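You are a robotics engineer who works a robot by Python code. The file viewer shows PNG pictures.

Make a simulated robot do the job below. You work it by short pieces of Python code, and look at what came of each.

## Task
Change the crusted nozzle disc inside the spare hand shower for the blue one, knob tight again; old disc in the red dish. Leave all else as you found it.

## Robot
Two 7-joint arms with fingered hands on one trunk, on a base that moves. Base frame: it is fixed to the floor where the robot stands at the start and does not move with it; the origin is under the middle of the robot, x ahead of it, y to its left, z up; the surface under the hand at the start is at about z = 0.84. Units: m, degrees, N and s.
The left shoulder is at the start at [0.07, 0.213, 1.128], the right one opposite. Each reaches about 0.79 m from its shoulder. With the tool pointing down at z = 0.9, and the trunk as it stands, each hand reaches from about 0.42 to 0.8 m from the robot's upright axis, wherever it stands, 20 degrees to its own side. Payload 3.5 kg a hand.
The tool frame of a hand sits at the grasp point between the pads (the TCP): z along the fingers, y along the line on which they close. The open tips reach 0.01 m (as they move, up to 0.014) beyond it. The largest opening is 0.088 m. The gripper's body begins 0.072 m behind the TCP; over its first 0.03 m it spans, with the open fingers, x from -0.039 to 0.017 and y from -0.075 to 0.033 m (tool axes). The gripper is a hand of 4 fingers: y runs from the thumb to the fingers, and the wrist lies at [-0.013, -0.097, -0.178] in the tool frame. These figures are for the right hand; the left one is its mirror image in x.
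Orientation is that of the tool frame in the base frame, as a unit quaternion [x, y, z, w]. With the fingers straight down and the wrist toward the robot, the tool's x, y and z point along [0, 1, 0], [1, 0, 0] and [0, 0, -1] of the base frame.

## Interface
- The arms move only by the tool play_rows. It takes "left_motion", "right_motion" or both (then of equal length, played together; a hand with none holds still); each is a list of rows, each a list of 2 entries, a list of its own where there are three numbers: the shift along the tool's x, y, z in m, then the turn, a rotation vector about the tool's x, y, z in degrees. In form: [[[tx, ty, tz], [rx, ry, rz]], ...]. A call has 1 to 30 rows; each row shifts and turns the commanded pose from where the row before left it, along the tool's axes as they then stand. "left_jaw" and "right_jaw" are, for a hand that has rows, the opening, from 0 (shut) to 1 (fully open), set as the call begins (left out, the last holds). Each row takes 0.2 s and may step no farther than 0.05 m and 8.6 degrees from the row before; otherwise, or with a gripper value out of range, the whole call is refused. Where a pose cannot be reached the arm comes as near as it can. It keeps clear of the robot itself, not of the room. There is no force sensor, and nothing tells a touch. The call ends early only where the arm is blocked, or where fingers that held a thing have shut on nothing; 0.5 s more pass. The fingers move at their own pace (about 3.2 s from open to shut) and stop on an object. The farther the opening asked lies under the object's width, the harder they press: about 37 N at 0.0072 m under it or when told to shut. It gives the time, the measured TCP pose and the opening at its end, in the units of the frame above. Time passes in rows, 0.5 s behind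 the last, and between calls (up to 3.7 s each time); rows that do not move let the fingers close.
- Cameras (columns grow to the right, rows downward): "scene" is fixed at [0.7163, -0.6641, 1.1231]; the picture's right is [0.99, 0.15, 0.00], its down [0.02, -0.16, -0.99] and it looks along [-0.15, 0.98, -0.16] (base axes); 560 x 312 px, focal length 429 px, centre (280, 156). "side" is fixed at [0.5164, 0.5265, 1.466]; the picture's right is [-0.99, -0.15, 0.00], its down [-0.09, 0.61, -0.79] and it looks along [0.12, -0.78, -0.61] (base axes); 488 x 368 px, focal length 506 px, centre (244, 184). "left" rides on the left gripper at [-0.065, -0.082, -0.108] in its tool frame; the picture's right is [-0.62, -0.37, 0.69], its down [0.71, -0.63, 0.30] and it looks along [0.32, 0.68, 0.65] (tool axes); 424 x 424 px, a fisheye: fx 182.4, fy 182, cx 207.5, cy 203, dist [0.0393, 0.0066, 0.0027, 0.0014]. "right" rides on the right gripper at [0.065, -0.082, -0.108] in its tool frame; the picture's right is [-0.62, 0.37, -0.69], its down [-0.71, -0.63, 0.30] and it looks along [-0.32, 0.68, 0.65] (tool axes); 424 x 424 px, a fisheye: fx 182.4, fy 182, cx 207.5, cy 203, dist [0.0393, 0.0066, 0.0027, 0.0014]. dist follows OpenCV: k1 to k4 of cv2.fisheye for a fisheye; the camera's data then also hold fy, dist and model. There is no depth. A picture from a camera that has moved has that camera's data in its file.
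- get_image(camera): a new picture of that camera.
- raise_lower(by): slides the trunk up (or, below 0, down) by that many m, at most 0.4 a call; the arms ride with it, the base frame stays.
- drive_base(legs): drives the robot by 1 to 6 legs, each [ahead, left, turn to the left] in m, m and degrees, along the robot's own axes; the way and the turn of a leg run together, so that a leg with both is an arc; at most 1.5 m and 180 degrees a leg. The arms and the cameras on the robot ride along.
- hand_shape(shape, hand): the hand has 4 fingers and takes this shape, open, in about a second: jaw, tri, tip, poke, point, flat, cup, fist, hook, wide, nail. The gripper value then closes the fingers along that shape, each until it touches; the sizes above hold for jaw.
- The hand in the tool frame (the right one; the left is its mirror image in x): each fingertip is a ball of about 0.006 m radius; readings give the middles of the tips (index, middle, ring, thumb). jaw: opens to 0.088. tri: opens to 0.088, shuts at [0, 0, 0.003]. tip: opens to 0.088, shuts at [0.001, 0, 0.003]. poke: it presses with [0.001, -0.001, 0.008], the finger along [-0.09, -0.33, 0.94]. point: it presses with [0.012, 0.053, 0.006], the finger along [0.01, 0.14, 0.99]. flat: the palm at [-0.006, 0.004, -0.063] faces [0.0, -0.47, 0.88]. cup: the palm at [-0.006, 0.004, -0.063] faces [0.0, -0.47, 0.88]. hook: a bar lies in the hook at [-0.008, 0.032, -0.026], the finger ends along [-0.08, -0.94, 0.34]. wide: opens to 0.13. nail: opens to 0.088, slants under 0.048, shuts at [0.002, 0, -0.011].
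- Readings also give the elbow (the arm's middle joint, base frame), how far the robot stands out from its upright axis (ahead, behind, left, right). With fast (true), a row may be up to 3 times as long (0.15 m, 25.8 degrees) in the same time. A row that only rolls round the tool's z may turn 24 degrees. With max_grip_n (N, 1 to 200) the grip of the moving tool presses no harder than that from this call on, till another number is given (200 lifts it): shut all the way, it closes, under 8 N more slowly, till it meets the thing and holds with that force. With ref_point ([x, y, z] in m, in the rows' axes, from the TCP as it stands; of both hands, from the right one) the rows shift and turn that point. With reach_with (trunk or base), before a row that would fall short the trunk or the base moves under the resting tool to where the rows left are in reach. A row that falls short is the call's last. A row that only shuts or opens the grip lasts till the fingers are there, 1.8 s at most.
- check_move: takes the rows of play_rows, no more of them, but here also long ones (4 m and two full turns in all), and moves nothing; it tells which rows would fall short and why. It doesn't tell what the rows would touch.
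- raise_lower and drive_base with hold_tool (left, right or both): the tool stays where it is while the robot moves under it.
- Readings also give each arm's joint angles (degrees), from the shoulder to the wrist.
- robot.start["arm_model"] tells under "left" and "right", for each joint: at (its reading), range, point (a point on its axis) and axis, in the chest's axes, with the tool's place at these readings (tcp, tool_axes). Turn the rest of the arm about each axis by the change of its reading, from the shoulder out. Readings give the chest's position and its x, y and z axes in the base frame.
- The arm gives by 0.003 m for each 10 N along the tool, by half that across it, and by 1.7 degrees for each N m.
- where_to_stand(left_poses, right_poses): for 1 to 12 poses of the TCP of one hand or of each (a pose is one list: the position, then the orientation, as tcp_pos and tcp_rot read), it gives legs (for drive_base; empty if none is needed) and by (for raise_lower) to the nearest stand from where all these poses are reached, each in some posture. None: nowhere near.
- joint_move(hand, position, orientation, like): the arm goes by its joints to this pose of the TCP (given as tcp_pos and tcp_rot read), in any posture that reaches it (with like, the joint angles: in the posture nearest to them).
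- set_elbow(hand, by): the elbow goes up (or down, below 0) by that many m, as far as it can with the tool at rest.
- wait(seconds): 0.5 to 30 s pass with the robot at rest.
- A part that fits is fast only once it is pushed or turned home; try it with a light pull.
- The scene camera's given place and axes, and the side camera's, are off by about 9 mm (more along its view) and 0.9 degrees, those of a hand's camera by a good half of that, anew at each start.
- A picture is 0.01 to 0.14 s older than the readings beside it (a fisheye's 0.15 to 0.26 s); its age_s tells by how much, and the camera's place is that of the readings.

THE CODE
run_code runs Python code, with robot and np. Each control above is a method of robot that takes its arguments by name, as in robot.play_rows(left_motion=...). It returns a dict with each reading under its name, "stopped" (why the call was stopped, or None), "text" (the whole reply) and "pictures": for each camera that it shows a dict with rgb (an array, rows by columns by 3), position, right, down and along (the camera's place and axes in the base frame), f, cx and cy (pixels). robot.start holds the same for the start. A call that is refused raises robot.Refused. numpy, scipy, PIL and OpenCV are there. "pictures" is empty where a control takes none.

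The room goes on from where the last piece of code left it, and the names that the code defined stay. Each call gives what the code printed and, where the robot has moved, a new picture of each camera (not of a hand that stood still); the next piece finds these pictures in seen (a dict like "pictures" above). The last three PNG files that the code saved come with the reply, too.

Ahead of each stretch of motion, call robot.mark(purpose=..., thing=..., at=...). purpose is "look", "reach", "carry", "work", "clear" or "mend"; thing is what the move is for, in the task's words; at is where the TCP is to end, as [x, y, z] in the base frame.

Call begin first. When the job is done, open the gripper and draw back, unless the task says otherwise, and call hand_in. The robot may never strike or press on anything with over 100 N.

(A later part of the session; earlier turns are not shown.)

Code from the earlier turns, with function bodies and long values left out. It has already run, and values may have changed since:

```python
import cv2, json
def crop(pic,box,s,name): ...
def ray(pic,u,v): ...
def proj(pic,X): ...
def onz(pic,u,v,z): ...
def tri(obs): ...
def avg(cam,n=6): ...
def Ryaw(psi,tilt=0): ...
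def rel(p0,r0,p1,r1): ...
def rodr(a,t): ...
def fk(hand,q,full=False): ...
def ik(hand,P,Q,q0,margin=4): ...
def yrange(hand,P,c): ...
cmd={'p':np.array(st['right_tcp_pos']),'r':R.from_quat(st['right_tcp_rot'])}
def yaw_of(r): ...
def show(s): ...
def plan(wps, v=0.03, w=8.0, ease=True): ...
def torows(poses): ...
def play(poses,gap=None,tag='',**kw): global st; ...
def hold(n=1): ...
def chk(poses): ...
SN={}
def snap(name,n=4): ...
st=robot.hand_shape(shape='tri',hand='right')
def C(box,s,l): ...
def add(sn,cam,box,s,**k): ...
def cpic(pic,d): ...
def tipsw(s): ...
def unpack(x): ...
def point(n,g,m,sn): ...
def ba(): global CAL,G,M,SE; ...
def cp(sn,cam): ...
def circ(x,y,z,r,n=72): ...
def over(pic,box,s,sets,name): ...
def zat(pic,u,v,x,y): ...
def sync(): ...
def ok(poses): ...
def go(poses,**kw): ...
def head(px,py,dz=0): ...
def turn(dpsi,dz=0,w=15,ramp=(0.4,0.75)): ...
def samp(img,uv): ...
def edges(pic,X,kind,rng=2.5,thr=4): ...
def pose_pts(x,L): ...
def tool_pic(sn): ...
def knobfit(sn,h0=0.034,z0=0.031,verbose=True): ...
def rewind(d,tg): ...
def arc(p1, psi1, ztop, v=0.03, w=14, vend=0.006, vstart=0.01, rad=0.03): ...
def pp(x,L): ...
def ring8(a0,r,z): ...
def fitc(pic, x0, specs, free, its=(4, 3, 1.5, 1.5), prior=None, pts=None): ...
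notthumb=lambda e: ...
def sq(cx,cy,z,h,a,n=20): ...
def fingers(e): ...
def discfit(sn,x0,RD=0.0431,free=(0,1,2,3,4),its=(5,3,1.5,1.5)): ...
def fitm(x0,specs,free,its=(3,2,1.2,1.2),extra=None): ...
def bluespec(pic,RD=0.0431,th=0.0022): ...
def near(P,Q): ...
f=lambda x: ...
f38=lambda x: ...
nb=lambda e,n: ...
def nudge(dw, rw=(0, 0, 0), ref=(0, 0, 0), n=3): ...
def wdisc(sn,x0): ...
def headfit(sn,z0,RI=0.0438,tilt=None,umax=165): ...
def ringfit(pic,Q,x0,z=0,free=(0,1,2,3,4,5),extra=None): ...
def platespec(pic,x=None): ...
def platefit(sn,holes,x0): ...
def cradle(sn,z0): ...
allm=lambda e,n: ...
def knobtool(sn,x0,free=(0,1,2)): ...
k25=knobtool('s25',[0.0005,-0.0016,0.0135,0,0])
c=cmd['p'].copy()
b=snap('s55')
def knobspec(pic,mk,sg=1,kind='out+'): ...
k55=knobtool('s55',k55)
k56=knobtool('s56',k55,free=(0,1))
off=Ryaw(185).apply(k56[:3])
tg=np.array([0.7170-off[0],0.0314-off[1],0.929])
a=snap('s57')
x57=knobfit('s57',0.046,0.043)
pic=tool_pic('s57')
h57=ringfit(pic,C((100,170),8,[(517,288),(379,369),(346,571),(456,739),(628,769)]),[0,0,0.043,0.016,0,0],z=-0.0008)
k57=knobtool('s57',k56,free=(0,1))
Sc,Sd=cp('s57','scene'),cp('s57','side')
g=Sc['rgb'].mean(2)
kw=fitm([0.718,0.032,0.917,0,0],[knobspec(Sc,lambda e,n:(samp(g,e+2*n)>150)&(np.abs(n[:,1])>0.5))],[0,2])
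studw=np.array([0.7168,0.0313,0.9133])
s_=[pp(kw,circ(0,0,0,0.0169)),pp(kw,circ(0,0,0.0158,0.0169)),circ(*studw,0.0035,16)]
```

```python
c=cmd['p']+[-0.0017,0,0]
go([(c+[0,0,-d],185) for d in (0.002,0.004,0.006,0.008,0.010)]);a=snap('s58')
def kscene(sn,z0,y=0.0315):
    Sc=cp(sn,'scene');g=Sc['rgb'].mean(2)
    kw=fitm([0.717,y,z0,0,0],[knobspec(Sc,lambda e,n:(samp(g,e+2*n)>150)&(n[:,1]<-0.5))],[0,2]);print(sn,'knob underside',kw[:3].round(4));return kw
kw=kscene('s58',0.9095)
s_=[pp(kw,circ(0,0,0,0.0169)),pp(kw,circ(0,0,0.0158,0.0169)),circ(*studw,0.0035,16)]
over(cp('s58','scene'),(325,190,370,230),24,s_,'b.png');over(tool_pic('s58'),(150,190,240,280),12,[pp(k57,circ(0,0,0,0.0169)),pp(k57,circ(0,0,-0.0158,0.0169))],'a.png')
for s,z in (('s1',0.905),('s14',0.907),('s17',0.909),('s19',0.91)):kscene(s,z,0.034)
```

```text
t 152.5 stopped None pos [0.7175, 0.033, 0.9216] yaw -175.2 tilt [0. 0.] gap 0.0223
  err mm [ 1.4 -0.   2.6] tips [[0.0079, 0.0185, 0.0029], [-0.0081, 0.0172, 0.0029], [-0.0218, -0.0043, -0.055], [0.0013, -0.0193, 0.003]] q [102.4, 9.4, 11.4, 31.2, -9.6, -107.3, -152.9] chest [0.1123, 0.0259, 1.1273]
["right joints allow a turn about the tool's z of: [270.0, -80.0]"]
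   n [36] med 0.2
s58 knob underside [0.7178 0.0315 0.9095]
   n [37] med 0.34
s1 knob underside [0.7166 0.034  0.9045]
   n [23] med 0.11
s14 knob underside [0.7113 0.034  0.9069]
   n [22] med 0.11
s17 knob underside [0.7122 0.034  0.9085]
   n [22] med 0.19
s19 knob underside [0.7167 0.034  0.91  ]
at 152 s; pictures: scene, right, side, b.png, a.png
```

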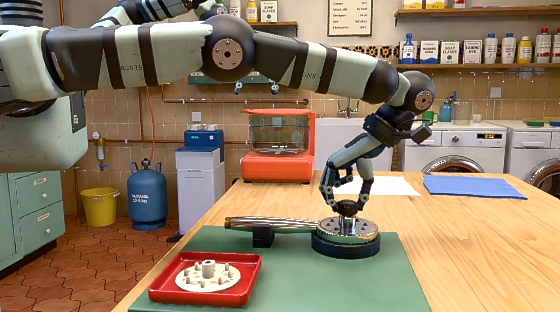

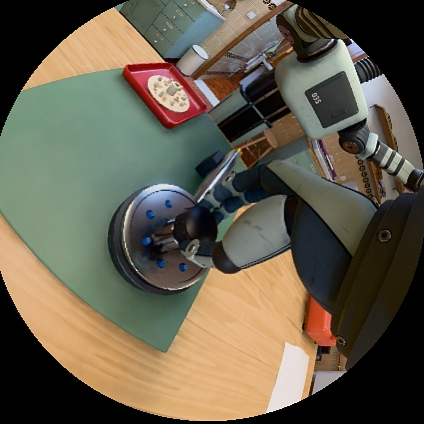

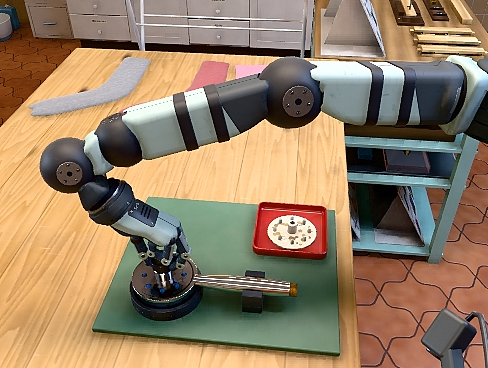

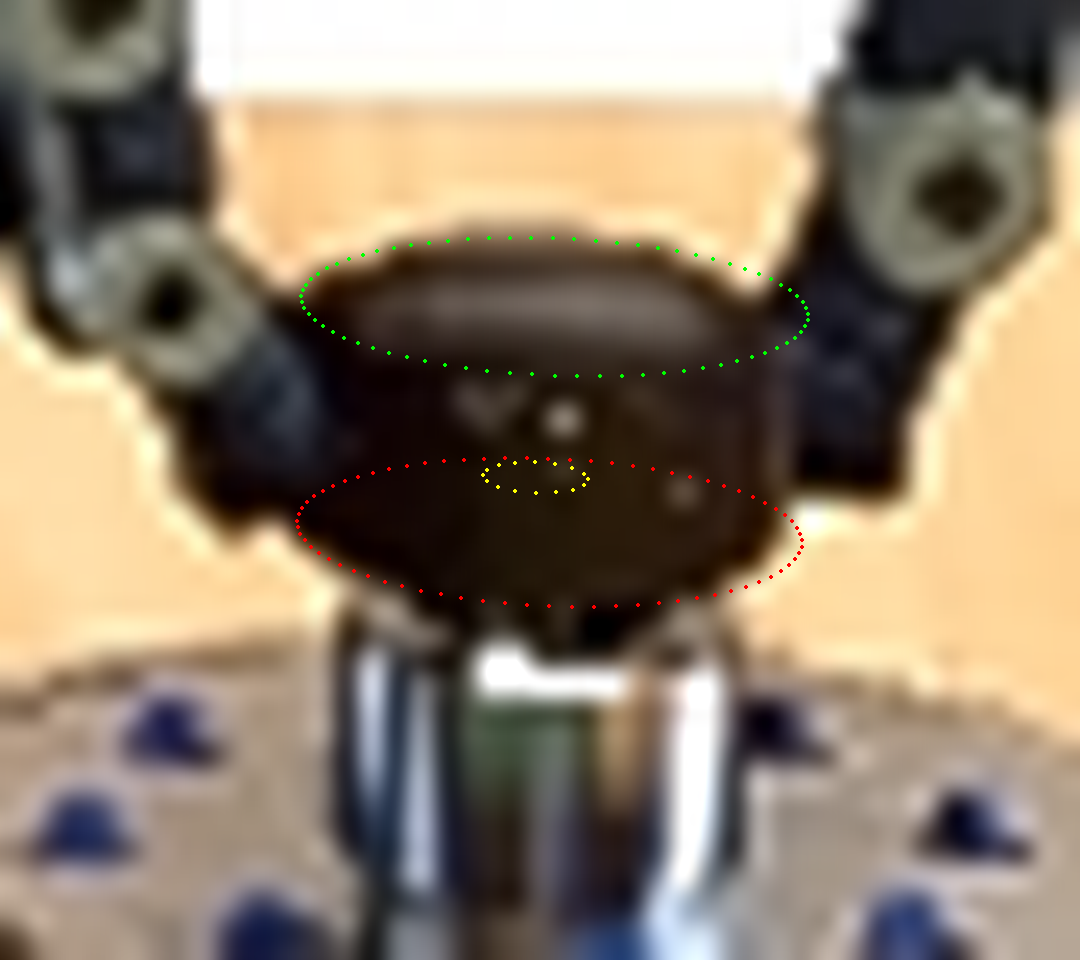

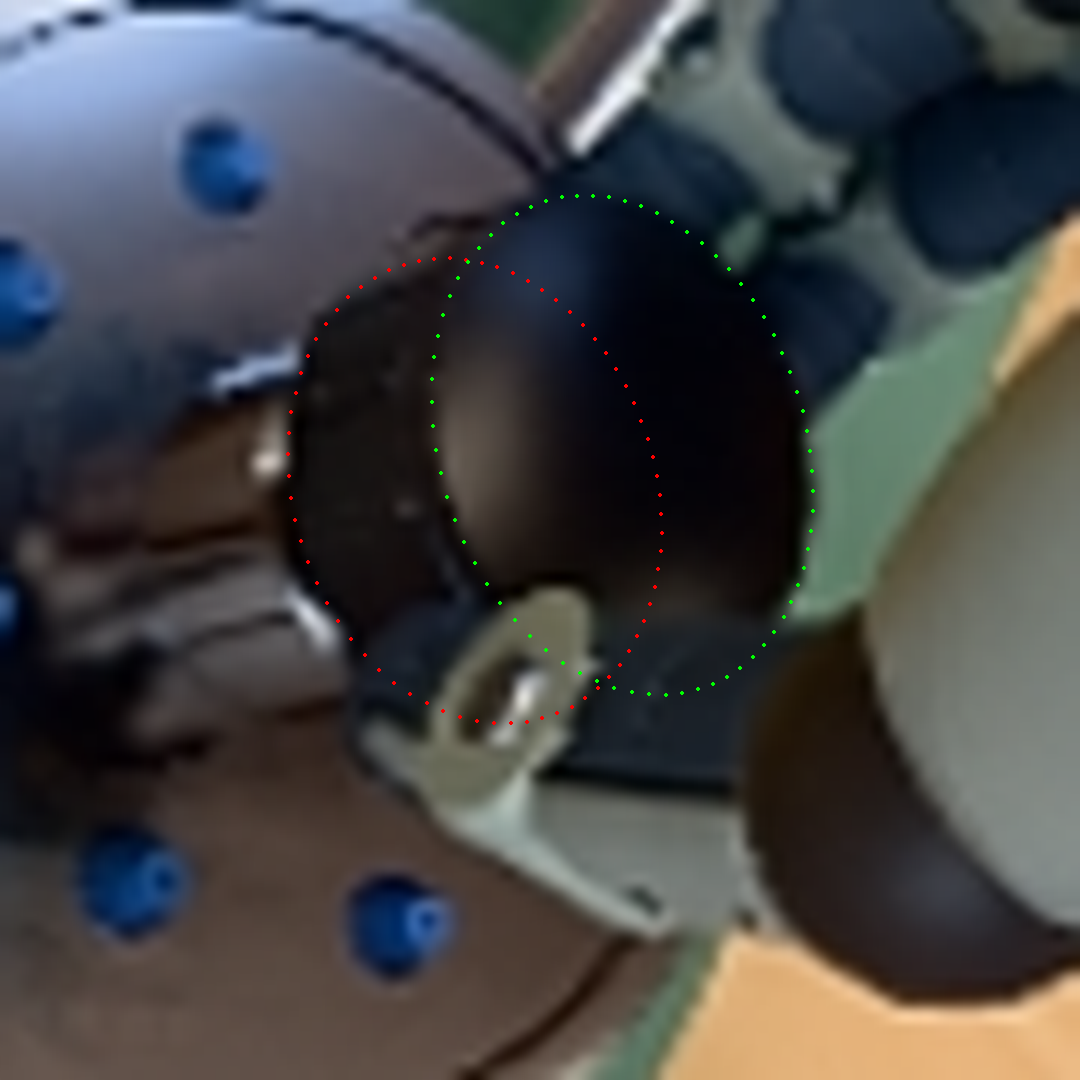

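```python
def screw(dpsi,dz,ref=(0,0,0),w=20,pre=0,ramp=(0.4,0.75)):
    ref=np.array([ref[0],ref[1],0]);c=cmd['p']+cmd['r'].apply(ref);p0=cmd['p'].copy()
    return [(c+(p-p0)-Ryaw(y).apply(ref)+[0,0,pre*min(1,(i+1)/2)],y) for i,(p,y) in enumerate(turn(dpsi,dz,w,ramp))]
robot.mark(purpose='work',thing='knob, screwing it tight',at=[0.7162,0.0325,0.915])
go(screw(-315,-0.0011,k57[:2],w=17,pre=-0.0008));a=snap('s59');kw=kscene('s59',0.9085)
x=knobfit('s59',0.0355,0.031)
crop(a['scene'],(310,185,390,250),13,'b.png');over(tool_pic('s59'),(100,150,280,330),6,[pose_pts(x,circ(0,0,0,0.0442)),pose_pts(x,circ(0,0,x[5]+0.0155,0.0165)),pose_pts(x,circ(0,0,x[5],0.0165))],'a.png')
```

```text
t 157.3 stopped None pos [0.7138, 0.0318, 0.9197] yaw -130.5 tilt [ 0.14 -0.29] gap 0.0232
  err mm [-1.4 -1.1  2.6] tips [[0.0079, 0.0185, 0.0029], [-0.0072, 0.0157, 0.0029], [-0.0218, -0.0043, -0.055], [0.0007, -0.0196, 0.0023]] q [98.6, -13.8, -25.4, 31.9, 43.4, -108.6, 110.0] chest [0.1109, 0.0255, 1.1277]
["right joints allow a turn about the tool's z of: [100.0, -270.0]"]
   n [15] med 0.03
s59 knob underside [0.7183 0.0315 0.9093]
s59 plate in tool [ 2.4 -0.5 31.7] [-0.1 -0.8] knob h 37.3 53 16 0.14
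at 157 s; pictures: scene, right, side, b.png, a.png
```

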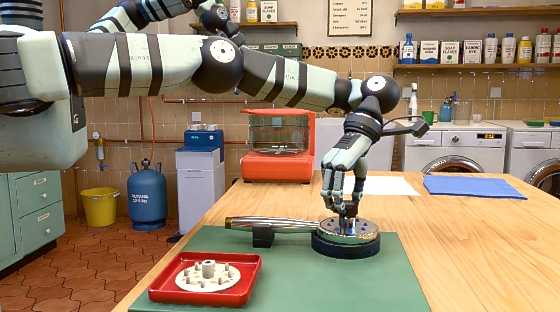

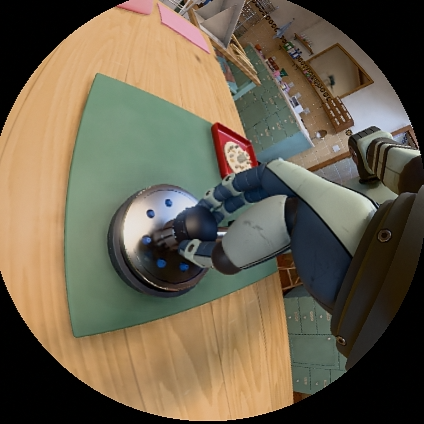

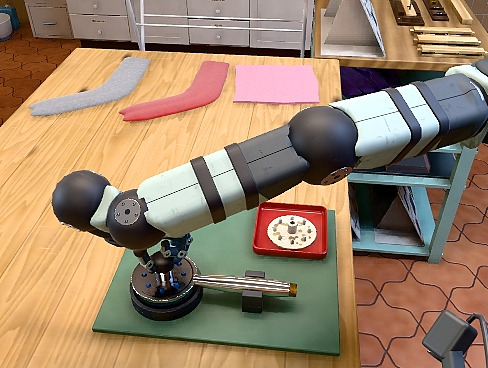

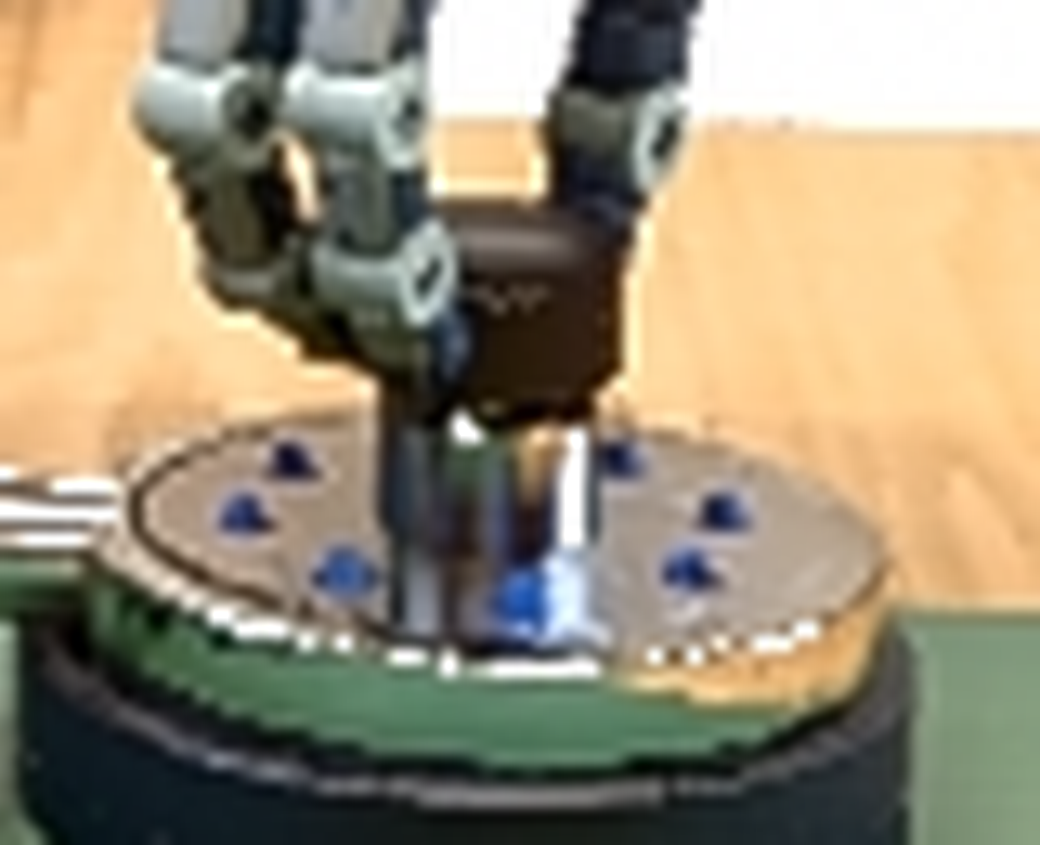

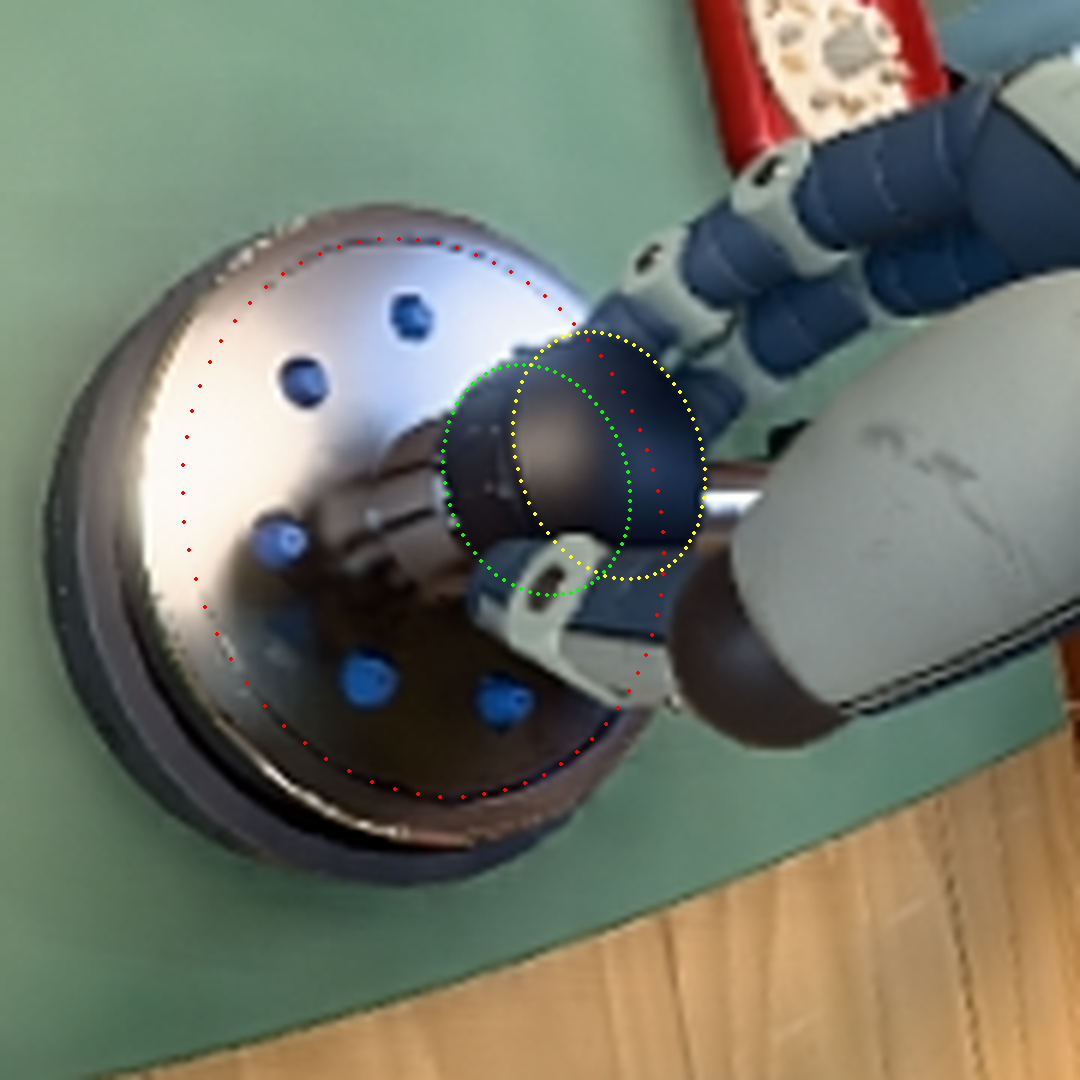

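```python
from scipy import ndimage as ndi
def blobs(pic):
    im=pic['rgb'].astype(float);big=cv2.resize(im,None,fx=4,fy=4,interpolation=cv2.INTER_CUBIC)
    s=(big[...,2]-big[...,0])/(big[...,2]+25);m=(s>0.5)&(big[...,2]>70)
    lab,n=ndi.label(m);out=[]
    for i in range(1,n+1):
        yy,xx=np.nonzero(ndi.binary_fill_holes(lab==i)) if 250<(lab==i).sum()<2200 else ([],[])
        if len(xx):out.append(((xx.mean()+.5)/4,(yy.mean()+.5)/4))
    return np.array(out)
def ringauto(sn,z0,box=(130,185,200,280)):
    pic=tool_pic(sn);q=dict(pic);q['rgb']=pic['rgb'][box[1]:box[3],box[0]:box[2]];B=blobs(q)+box[:2]
    o=[onz(pic,u,v,z0) for u,v in B];B=B[[0.024<np.hypot(p[0]-0.001,p[1])<0.036 and not(u>186 and v<262) for p,(u,v) in zip(o,B)]]
    t=SN[sn]['cmd']['r'].inv().apply([-0.003,0.016,0])[:2]
    print(sn,len(B),end=' ');return ringfit(pic,B,[0.001,0,z0,*t,0],z=-0.0008,free=(0,1,2,5))
def ktop(sn,c0=346,c1=351):
    g=(SN[sn]['scene']['rgb'][196:206,c0:c1,0]/255.).astype(float)
    out=[]
    for col in g.T:
        hi=np.median(col[:2]);j=np.argmax(col<0.55);out.append(196+j-0.5+(col[j-1]-0.55)/(col[j-1]-col[j]))
    return np.mean(out).round(2)
for s,z in (('s57',0.042),('s58',0.033),('s59',0.032)):
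    ringauto(s,z);knobtool(s,k57,free=(0,1))
print([(s,ktop(s)) for s in ['s1','s9','s14','s17','s19','s58','s59']])
```

```text
s57 5 ring [ 2.6 -1.2 40.1] [-0.9  0.1] ang 39.6 rms 0.28
   n [23] med 0.19
s57 knob underside in tool [ 1.1  0.4 11.9] [0. 0.]
s58 5 ring [ 3.2 -2.9 30.4] [-0.9  0.1] ang 39.2 rms 0.14
   n [34] med 0.34
s58 knob underside in tool [ 1.2 -0.2 11.9] [0. 0.]
s59 3 ring [ 4.3 -3.4 28.4] [-0.7 -0.6] ang 38.9 rms 0.14
   n [25] med 0.28
s59 knob underside in tool [ 1.6  0.9 11.9] [0. 0.]
[('s1', np.float64(202.71)), ('s9', np.float64(202.12)), ('s14', np.float64(201.46)), ('s17', np.float64(200.49)), ('s19', np.float64(199.51)), ('s58', np.float64(200.08)), ('s59', np.float64(200.5))]
at 157 s; pictures: none, as the robot has not moved
```

```python
AX=[0.7166,0.0318]
go(hold(1),gap=0.046);snap('s60')
rewind(340,[*AX,0.9183]);snap('s61')
go(hold(1),gap=0.0,max_grip_n=18);snap('s62')
def tipc():
    T=np.array(st['right_fingertips'])[[0,1,3],:2];A=2*(T[1:]-T[0]);b=(T[1:]**2).sum(1)-(T[0]**2).sum();return np.linalg.solve(A,b)
k=knobtool('s62',[0.0,0,0.012,0,0],free=(0,1));print('tips centre',tipc()*1000)
ref=np.clip(k[:2],-0.002,0.002)*0.7
go(screw(-340,-0.0012,ref,w=20));a=snap('s63')
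print([(s,ktop(s)) for s in ['s60','s61','s62','s63']])
crop(a['scene'],(310,185,390,250),13,'b.png');crop(a['right'],(100,150,280,330),6,'a.png');crop(SN['s61']['right'],(100,150,280,330),6,'c.png')
```

```text
t 159.3 stopped None pos [0.7151, 0.0339, 0.9174] yaw -130.0 tilt [-0.04 -0.11] gap 0.0456
  err mm [-0.1  1.   0.3] tips [[0.0081, 0.0288, 0.0031], [-0.0073, 0.0288, 0.0028], [-0.0219, -0.0056, -0.0474], [-0.0003, -0.0304, 0.0017]] q [98.5, -13.9, -25.3, 31.9, 43.6, -108.5, 109.4] chest [0.1132, 0.0255, 1.1285]
["right joints allow a turn about the tool's z of: [100.0, -270.0]"]
t 164.3 stopped None pos [0.7159, 0.032, 0.9196] yaw -150.0 tilt [-0.1   0.06] gap 0.0456
  err mm [-0.7  0.2  1.3] tips [[0.0081, 0.0288, 0.0031], [-0.0073, 0.0288, 0.0028], [-0.0219, -0.0056, -0.0474], [-0.0003, -0.0304, 0.0017]] q [99.3, 5.9, 6.1, 25.5, -30.5, -113.7, -156.0] chest [0.1122, 0.0264, 1.1275]
["right joints allow a turn about the tool's z of: [300.0, -50.0]"]
t 166.2 stopped None pos [0.7157, 0.0321, 0.9195] yaw -150.1 tilt [-0.1   0.06] gap 0.0258
  err mm [-0.9  0.3  1.2] tips [[0.0076, 0.0186, 0.0037], [-0.0072, 0.0173, 0.003], [-0.0207, -0.0059, -0.0511], [-0.0005, -0.0204, 0.0014]] q [99.3, 5.9, 6.1, 25.5, -30.5, -113.7, -156.0] chest [0.1122, 0.0264, 1.1275]
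["right joints allow a turn about the tool's z of: [300.0, -50.0]"]
   n [21] med 0.4
s62 knob underside in tool [-0.2  0.1 12. ] [0. 0.]
tips centre [ 1.82426015 -0.54157711]
t 170.7 stopped None pos [0.7163, 0.0319, 0.9181] yaw -129.6 tilt [-0.08 -0.22] gap 0.022
  err mm [-0.3  0.   1. ] tips [[0.007, 0.0176, 0.0036], [-0.0072, 0.0173, 0.003], [-0.0222, -0.0023, -0.0549], [-0.0007, -0.0216, 0.0026]] q [98.6, -13.8, -25.5, 32.0, 43.1, -108.3, 109.4] chest [0.1119, 0.0269, 1.1277]
["right joints allow a turn about the tool's z of: [100.0, -360.0]"]
[('s60', np.float64(200.53)), ('s61', np.float64(200.52)), ('s62', np.float64(200.52)), ('s63', np.float64(201.09))]
at 171 s; pictures: scene, side, b.png, a.png, c.png
```

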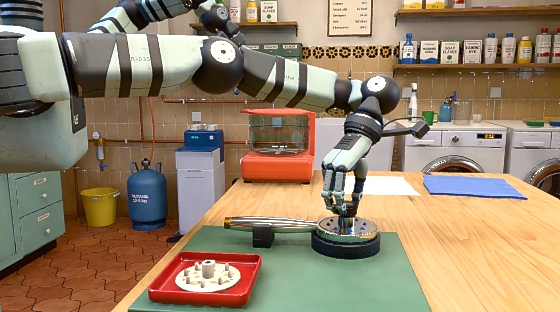

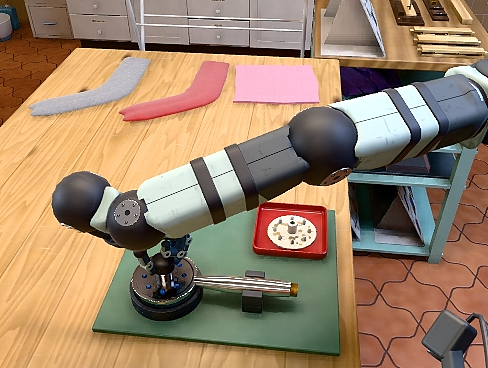

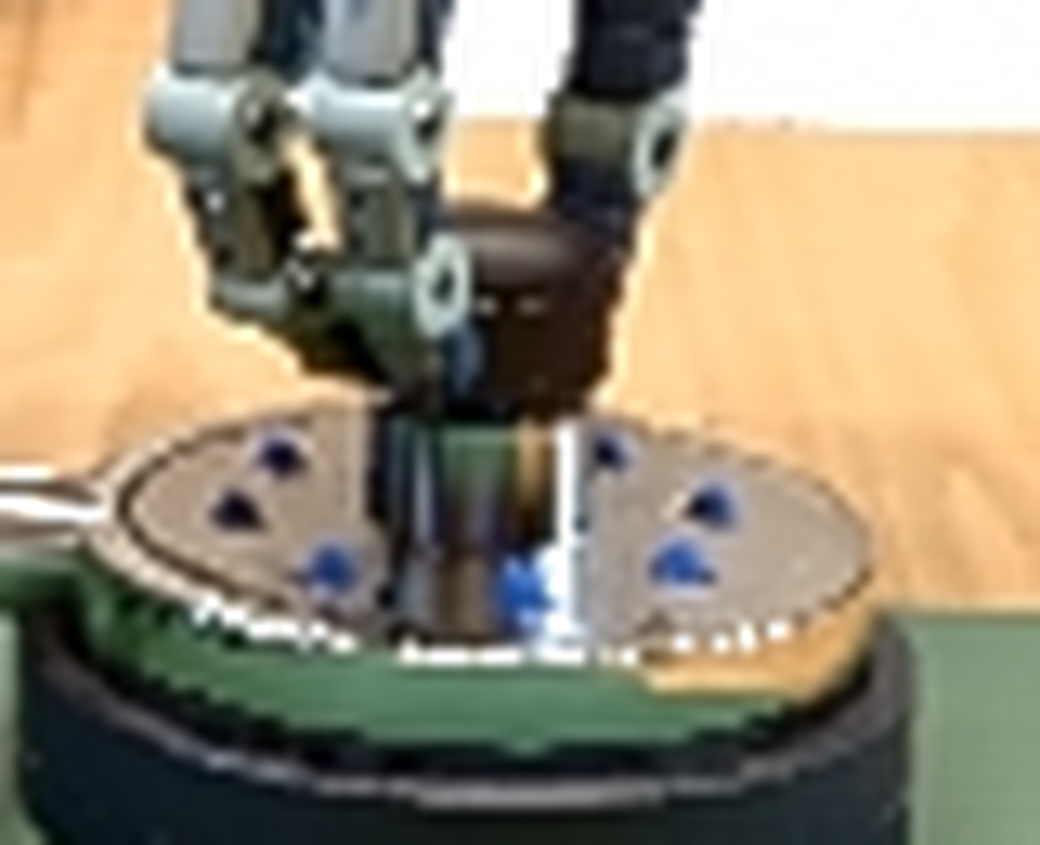

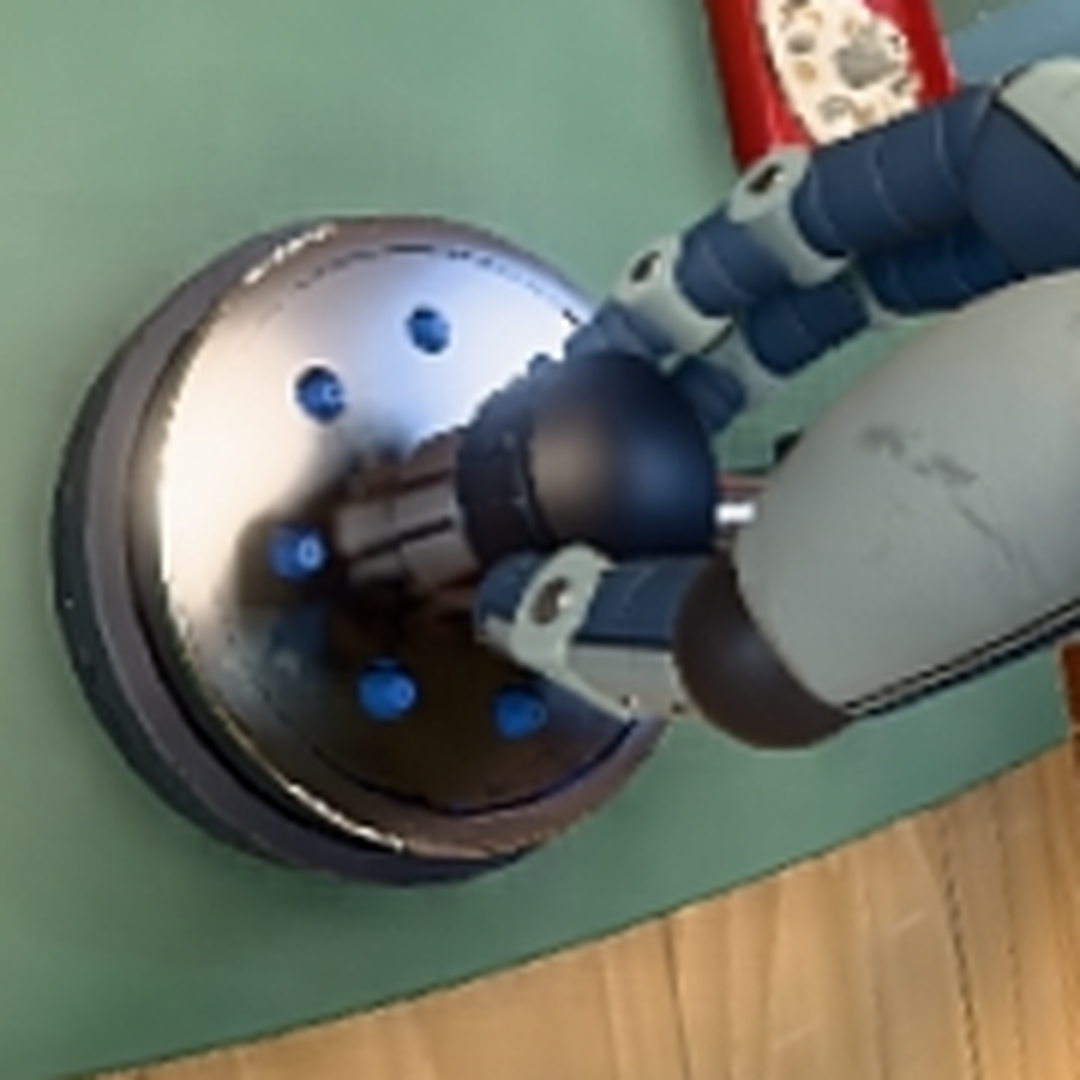

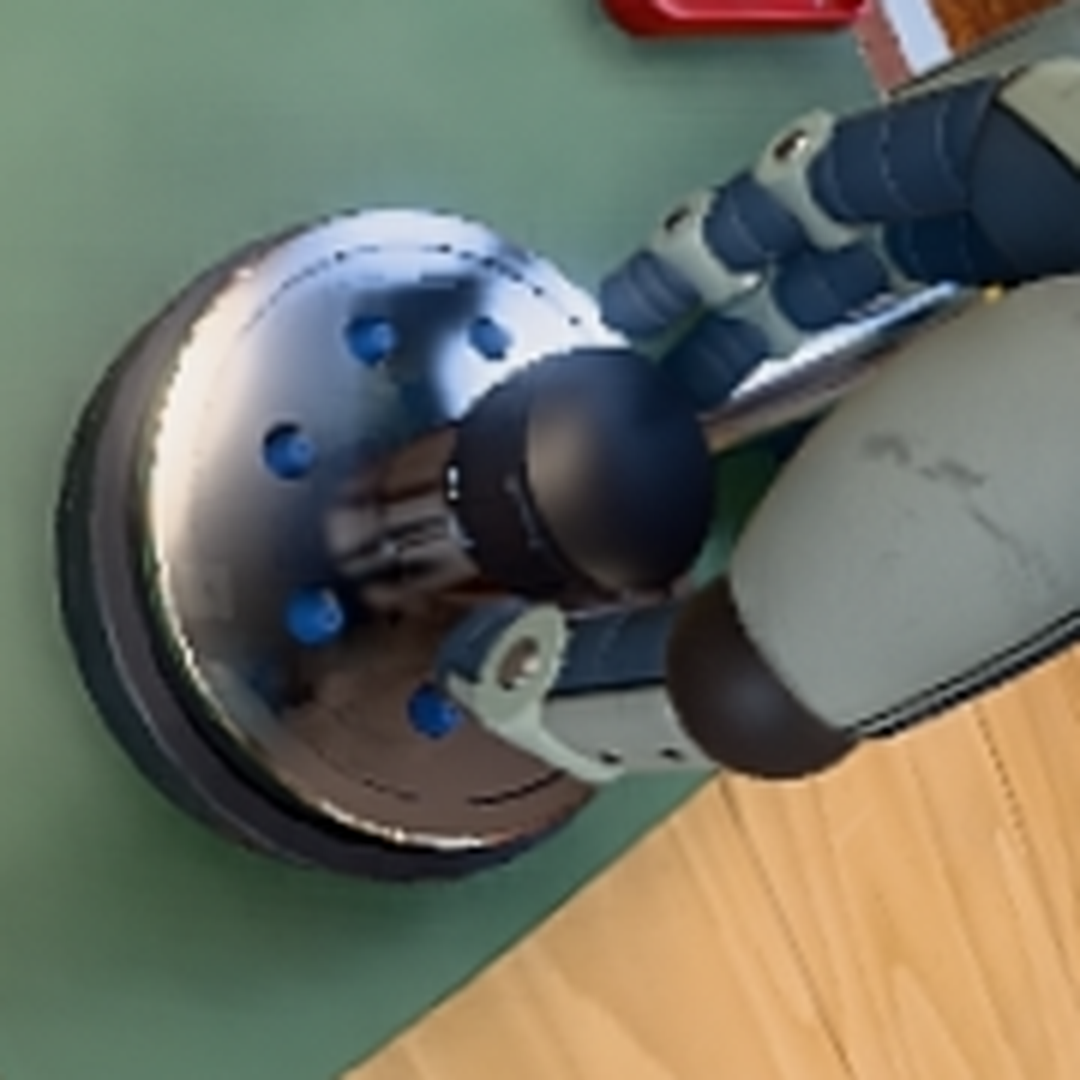

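```python
AX=[0.7158,0.0328]
go(hold(1),gap=0.046);snap('s64')
rewind(340,[*AX,0.9172]);snap('s65');k=knobtool('s65',[0.0,0,0.012,0,0],free=(0,1))
go(hold(1),gap=0.0,max_grip_n=18);snap('s66')
ref=np.clip(k[:2],-0.002,0.002)*0.5
go(screw(-340,-0.0012,ref,w=20));a=snap('s67')
print([(s,ktop(s,345,349)) for s in ['s1','s9','s14','s17','s61','s64','s65','s66','s67']])
crop(a['scene'],(310,185,390,250),13,'b.png');crop(a['right'],(100,150,280,330),6,'a.png')
```

```text
t 173.0 stopped None pos [0.7163, 0.0332, 0.9168] yaw -129.6 tilt [-0.08 -0.22] gap 0.046
  err mm [-0.3  1.3 -0.3] tips [[0.008, 0.0289, 0.0038], [-0.0073, 0.029, 0.003], [-0.0206, -0.0062, -0.0457], [-0.0001, -0.0303, 0.0027]] q [98.2, -13.7, -25.5, 31.3, 42.8, -108.4, 109.8] chest [0.112, 0.0268, 1.1277]
["right joints allow a turn about the tool's z of: [100.0, -360.0]"]
t 177.4 stopped None pos [0.7174, 0.0338, 0.9172] yaw -150.0 tilt [-0.14  0.21] gap 0.046
  err mm [1.6 1.  0. ] tips [[0.008, 0.0289, 0.0038], [-0.0073, 0.029, 0.003], [-0.0206, -0.0062, -0.0457], [-0.0001, -0.0303, 0.0027]] q [98.0, 5.9, 7.0, 23.5, -30.4, -114.8, -156.0] chest [0.1122, 0.0265, 1.1274]
["right joints allow a turn about the tool's z of: [300.0, -50.0]"]
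   n [21] med 0.28
s65 knob underside in tool [-1.8  2.  12. ] [0. 0.]
t 179.1 stopped None pos [0.7161, 0.0341, 0.9171] yaw -150.0 tilt [-0.14  0.21] gap 0.0222
  err mm [ 0.3  1.3 -0.1] tips [[0.0085, 0.0168, 0.0046], [-0.0081, 0.0179, 0.0023], [-0.0199, -0.0063, -0.0504], [-0.0006, -0.0203, 0.0023]] q [98.4, 6.0, 7.0, 24.2, -30.9, -114.5, -155.5] chest [0.112, 0.0264, 1.1274]
["right joints allow a turn about the tool's z of: [300.0, -50.0]"]
t 183.7 stopped None pos [0.7145, 0.0348, 0.916] yaw -129.6 tilt [-0.15 -0.07] gap 0.0222
  err mm [-1.3  1.5  0. ] tips [[0.0069, 0.0169, 0.0025], [-0.0081, 0.0179, 0.0023], [-0.0213, -0.004, -0.0546], [-0.0013, -0.0202, 0.0023]] q [98.7, -14.0, -25.0, 32.5, 43.6, -107.8, 109.1] chest [0.112, 0.0268, 1.129]
["right joints allow a turn about the tool's z of: [100.0, -360.0]"]
[('s1', np.float64(202.49)), ('s9', np.float64(202.02)), ('s14', np.float64(201.35)), ('s17', np.float64(200.39)), ('s61', np.float64(200.42)), ('s64', np.float64(200.98)), ('s65', np.float64(200.97)), ('s66', np.float64(200.93)), ('s67', np.float64(201.39))]
at 184 s; pictures: scene, side, b.png, a.png
```

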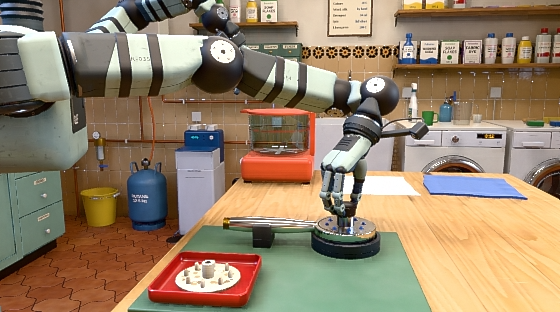

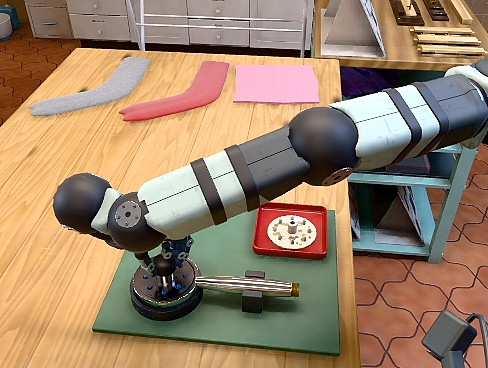

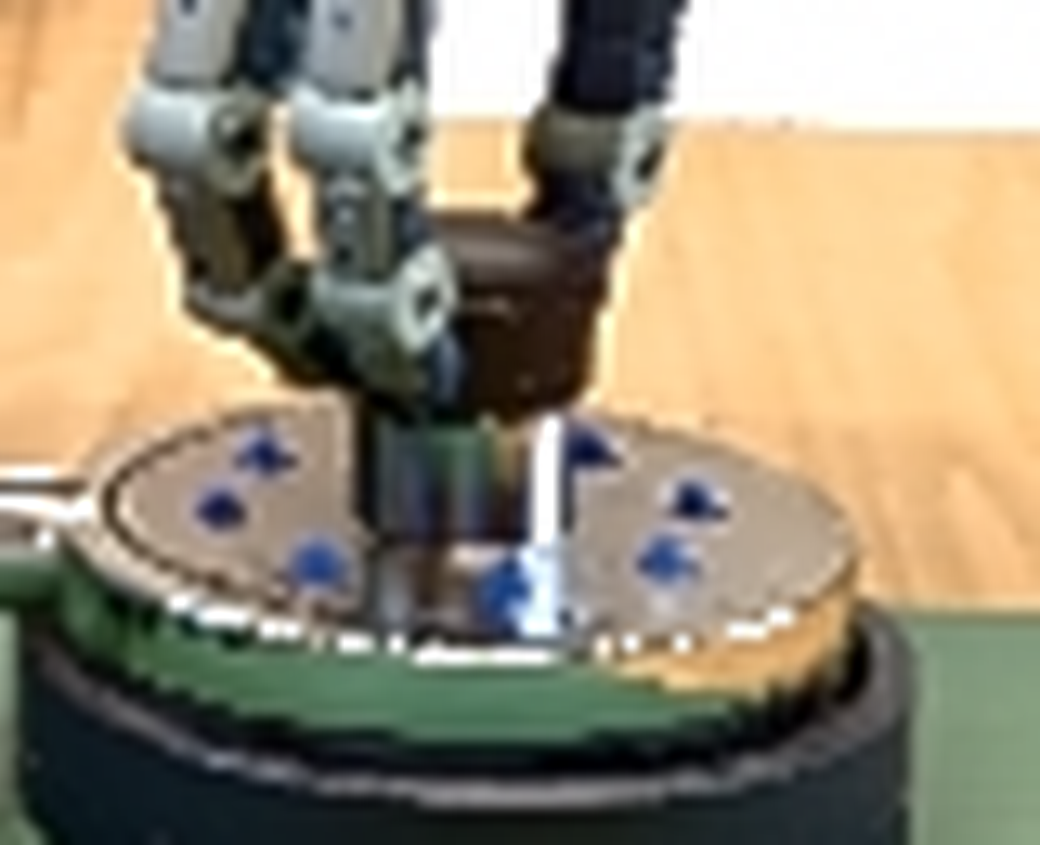

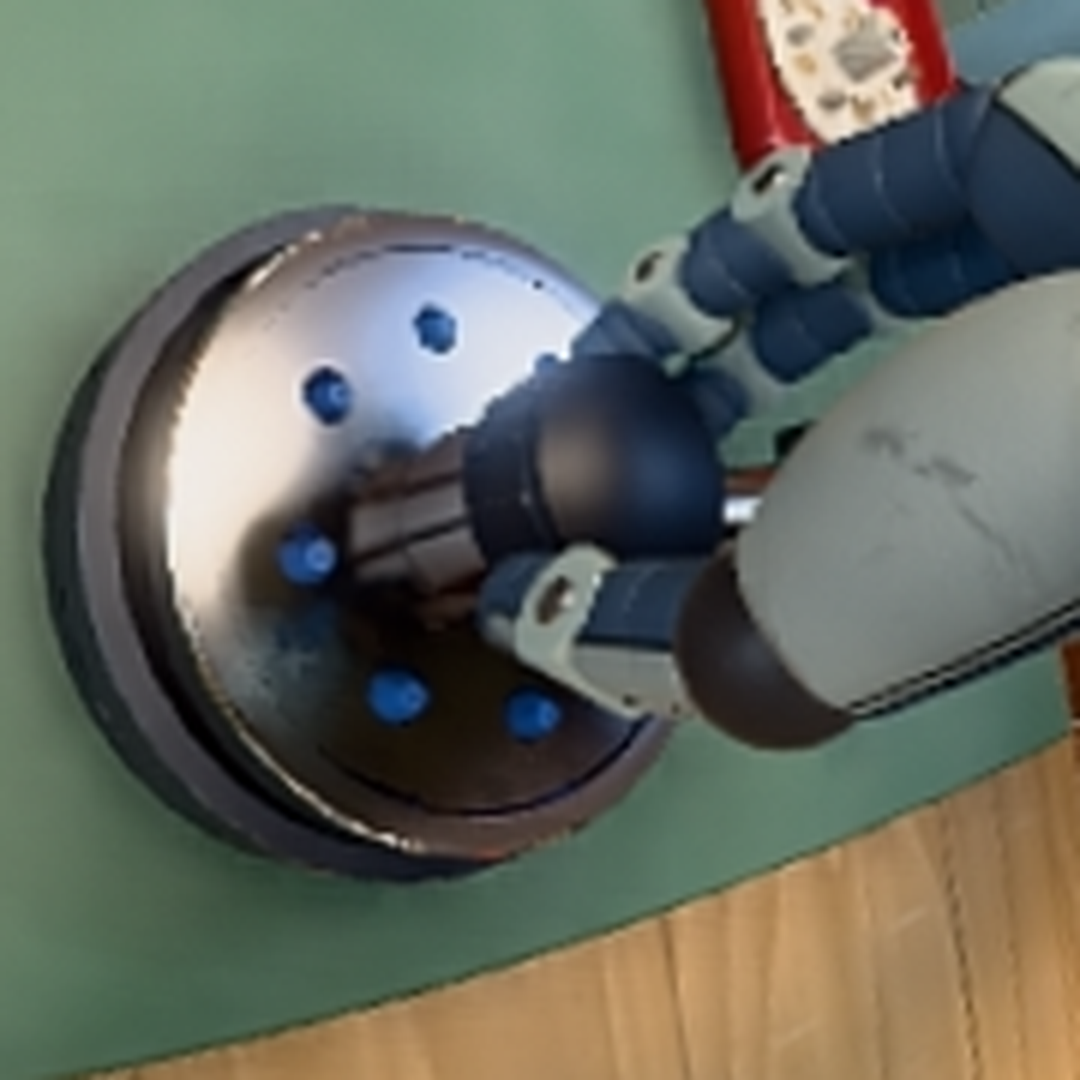

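```python
AX=[0.7146,0.0337]
go(hold(1),gap=0.046);snap('s68')
rewind(340,[*AX,0.9168]);snap('s69');k=knobtool('s69',[0.0,0,0.012,0,0],free=(0,1))
go(hold(1),gap=0.0,max_grip_n=18);snap('s70')
go(screw(-340,-0.0012,(0,0),w=20));a=snap('s71')
print([(s,ktop(s,345,349)) for s in ['s1','s68','s69','s70','s71']])
def hfit(sn,z0,h0):
    pic=tool_pic(sn);im=pic['rgb'].astype(float);g=im.mean(2)
    x=np.array([0,0,z0,0,0,-h0])
    sp=[(pic,lambda x:pp(x,circ(0,0,0.0007,0.0507,160)),'out-',lambda e,n:(n[:,0]<-0.8)&(n[:,1]<0.3)),
        (pic,lambda x:pp(x,circ(0,0,0,0.0442,160)),'ridge',lambda e,n:(np.abs(n[:,1])>0.9)&(e[:,0]<190)),
        (pic,lambda x:pp(x,circ(0,0,x[5]+0.0155,0.0165,120)),'out+',lambda e,n:(e[:,0]<181)&(e[:,1]>222)&(e[:,1]<243))]
    import io,contextlib
    with contextlib.redirect_stdout(io.StringIO()): x=fitm(x,sp,[0,1,2,5],its=(4,3,1.5,1.2))
    print(sn,(x[:3]*1000).round(1),'h',(-x[5]*1000).round(1));return x
for s,z,h in [('s4',.030,.0314),('s9',.031,.0327),('s10',.031,.0327),('s14',.032,.034),('s15',.031,.034),('s17',.033,.035),('s19',.034,.036),('s60',.031,.036),('s64',.030,.035),('s68',.029,.0335),('s71',.029,.0325)]:hfit(s,z,h)
crop(a['scene'],(310,185,390,250),13,'b.png');crop(a['right'],(100,150,280,330),6,'a.png')
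```

```text
t 185.6 stopped None pos [0.7149, 0.0334, 0.9144] yaw -129.6 tilt [-0.25 -0.03] gap 0.0462
  err mm [-0.9  0.1 -1.6] tips [[0.0065, 0.029, 0.0038], [-0.0078, 0.0289, 0.004], [-0.0204, -0.0057, -0.046], [-0.0007, -0.0306, 0.0019]] q [98.3, -13.9, -25.0, 31.9, 43.2, -108.0, 109.6] chest [0.1121, 0.0266, 1.129]
["right joints allow a turn about the tool's z of: [100.0, -360.0]"]
t 189.8 stopped None pos [0.7152, 0.0342, 0.9154] yaw -149.7 tilt [-0.14  0.21] gap 0.0462
  err mm [ 0.6  0.5 -1.4] tips [[0.0065, 0.029, 0.0038], [-0.0078, 0.0289, 0.004], [-0.0204, -0.0057, -0.046], [-0.0007, -0.0306, 0.0019]] q [98.6, 5.9, 6.7, 24.7, -30.9, -114.2, -155.5] chest [0.1119, 0.0255, 1.1261]
["right joints allow a turn about the tool's z of: [300.0, -50.0]"]
   n [19] med 0.33
s69 knob underside in tool [-2.8  3.2 12. ] [0. 0.]
t 192.2 stopped None pos [0.7147, 0.0346, 0.9158] yaw -150.0 tilt [-0.04  0.16] gap 0.0228
  err mm [ 0.1  0.9 -1. ] tips [[0.0071, 0.0165, 0.0023], [-0.0075, 0.0172, 0.0027], [-0.0206, -0.006, -0.0531], [0.0018, -0.0189, 0.0027]] q [99.0, 5.9, 6.8, 25.3, -31.2, -113.9, -154.9] chest [0.1121, 0.0256, 1.1262]
["right joints allow a turn about the tool's z of: [300.0, -50.0]"]
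t 197.2 stopped None pos [0.7147, 0.0341, 0.9145] yaw -129.7 tilt [-0.14  0.29] gap 0.0224
  err mm [ 0.1  0.4 -1.1] tips [[0.0076, 0.0156, 0.0033], [-0.0075, 0.0172, 0.0027], [-0.0209, -0.0037, -0.055], [0.0018, -0.0189, 0.0027]] q [97.5, -13.8, -25.6, 30.7, 43.9, -108.8, 108.8] chest [0.1128, 0.0256, 1.129]
["right joints allow a turn about the tool's z of: [100.0, -360.0]"]
[('s1', np.float64(202.49)), ('s68', np.float64(201.39)), ('s69', np.float64(201.39)), ('s70', np.float64(201.31)), ('s71', np.float64(202.04))]
s4 [-0.2  0.3 30.9] h 31.8
s9 [ 0.9 -0.7 32. ] h 32.9
s10 [ 0.9 -1.1 31.2] h 32.6
s14 [ 0.4  2.  32.5] h 34.0
s15 [-0.9  0.7 31.2] h 33.9
s17 [-0.7 -0.1 33.2] h 35.2
s19 [-0.  -2.4 34.4] h 35.7
s60 [ 3.3  0.8 30.6] h 33.8
s64 [-1.  -0.3 29.6] h 34.1
s68 [-1.8 -0.1 27.8] h 33.2
s71 [-1.9 -0.  26.7] h 32.0
at 197 s; pictures: scene, side, b.png, a.png
```

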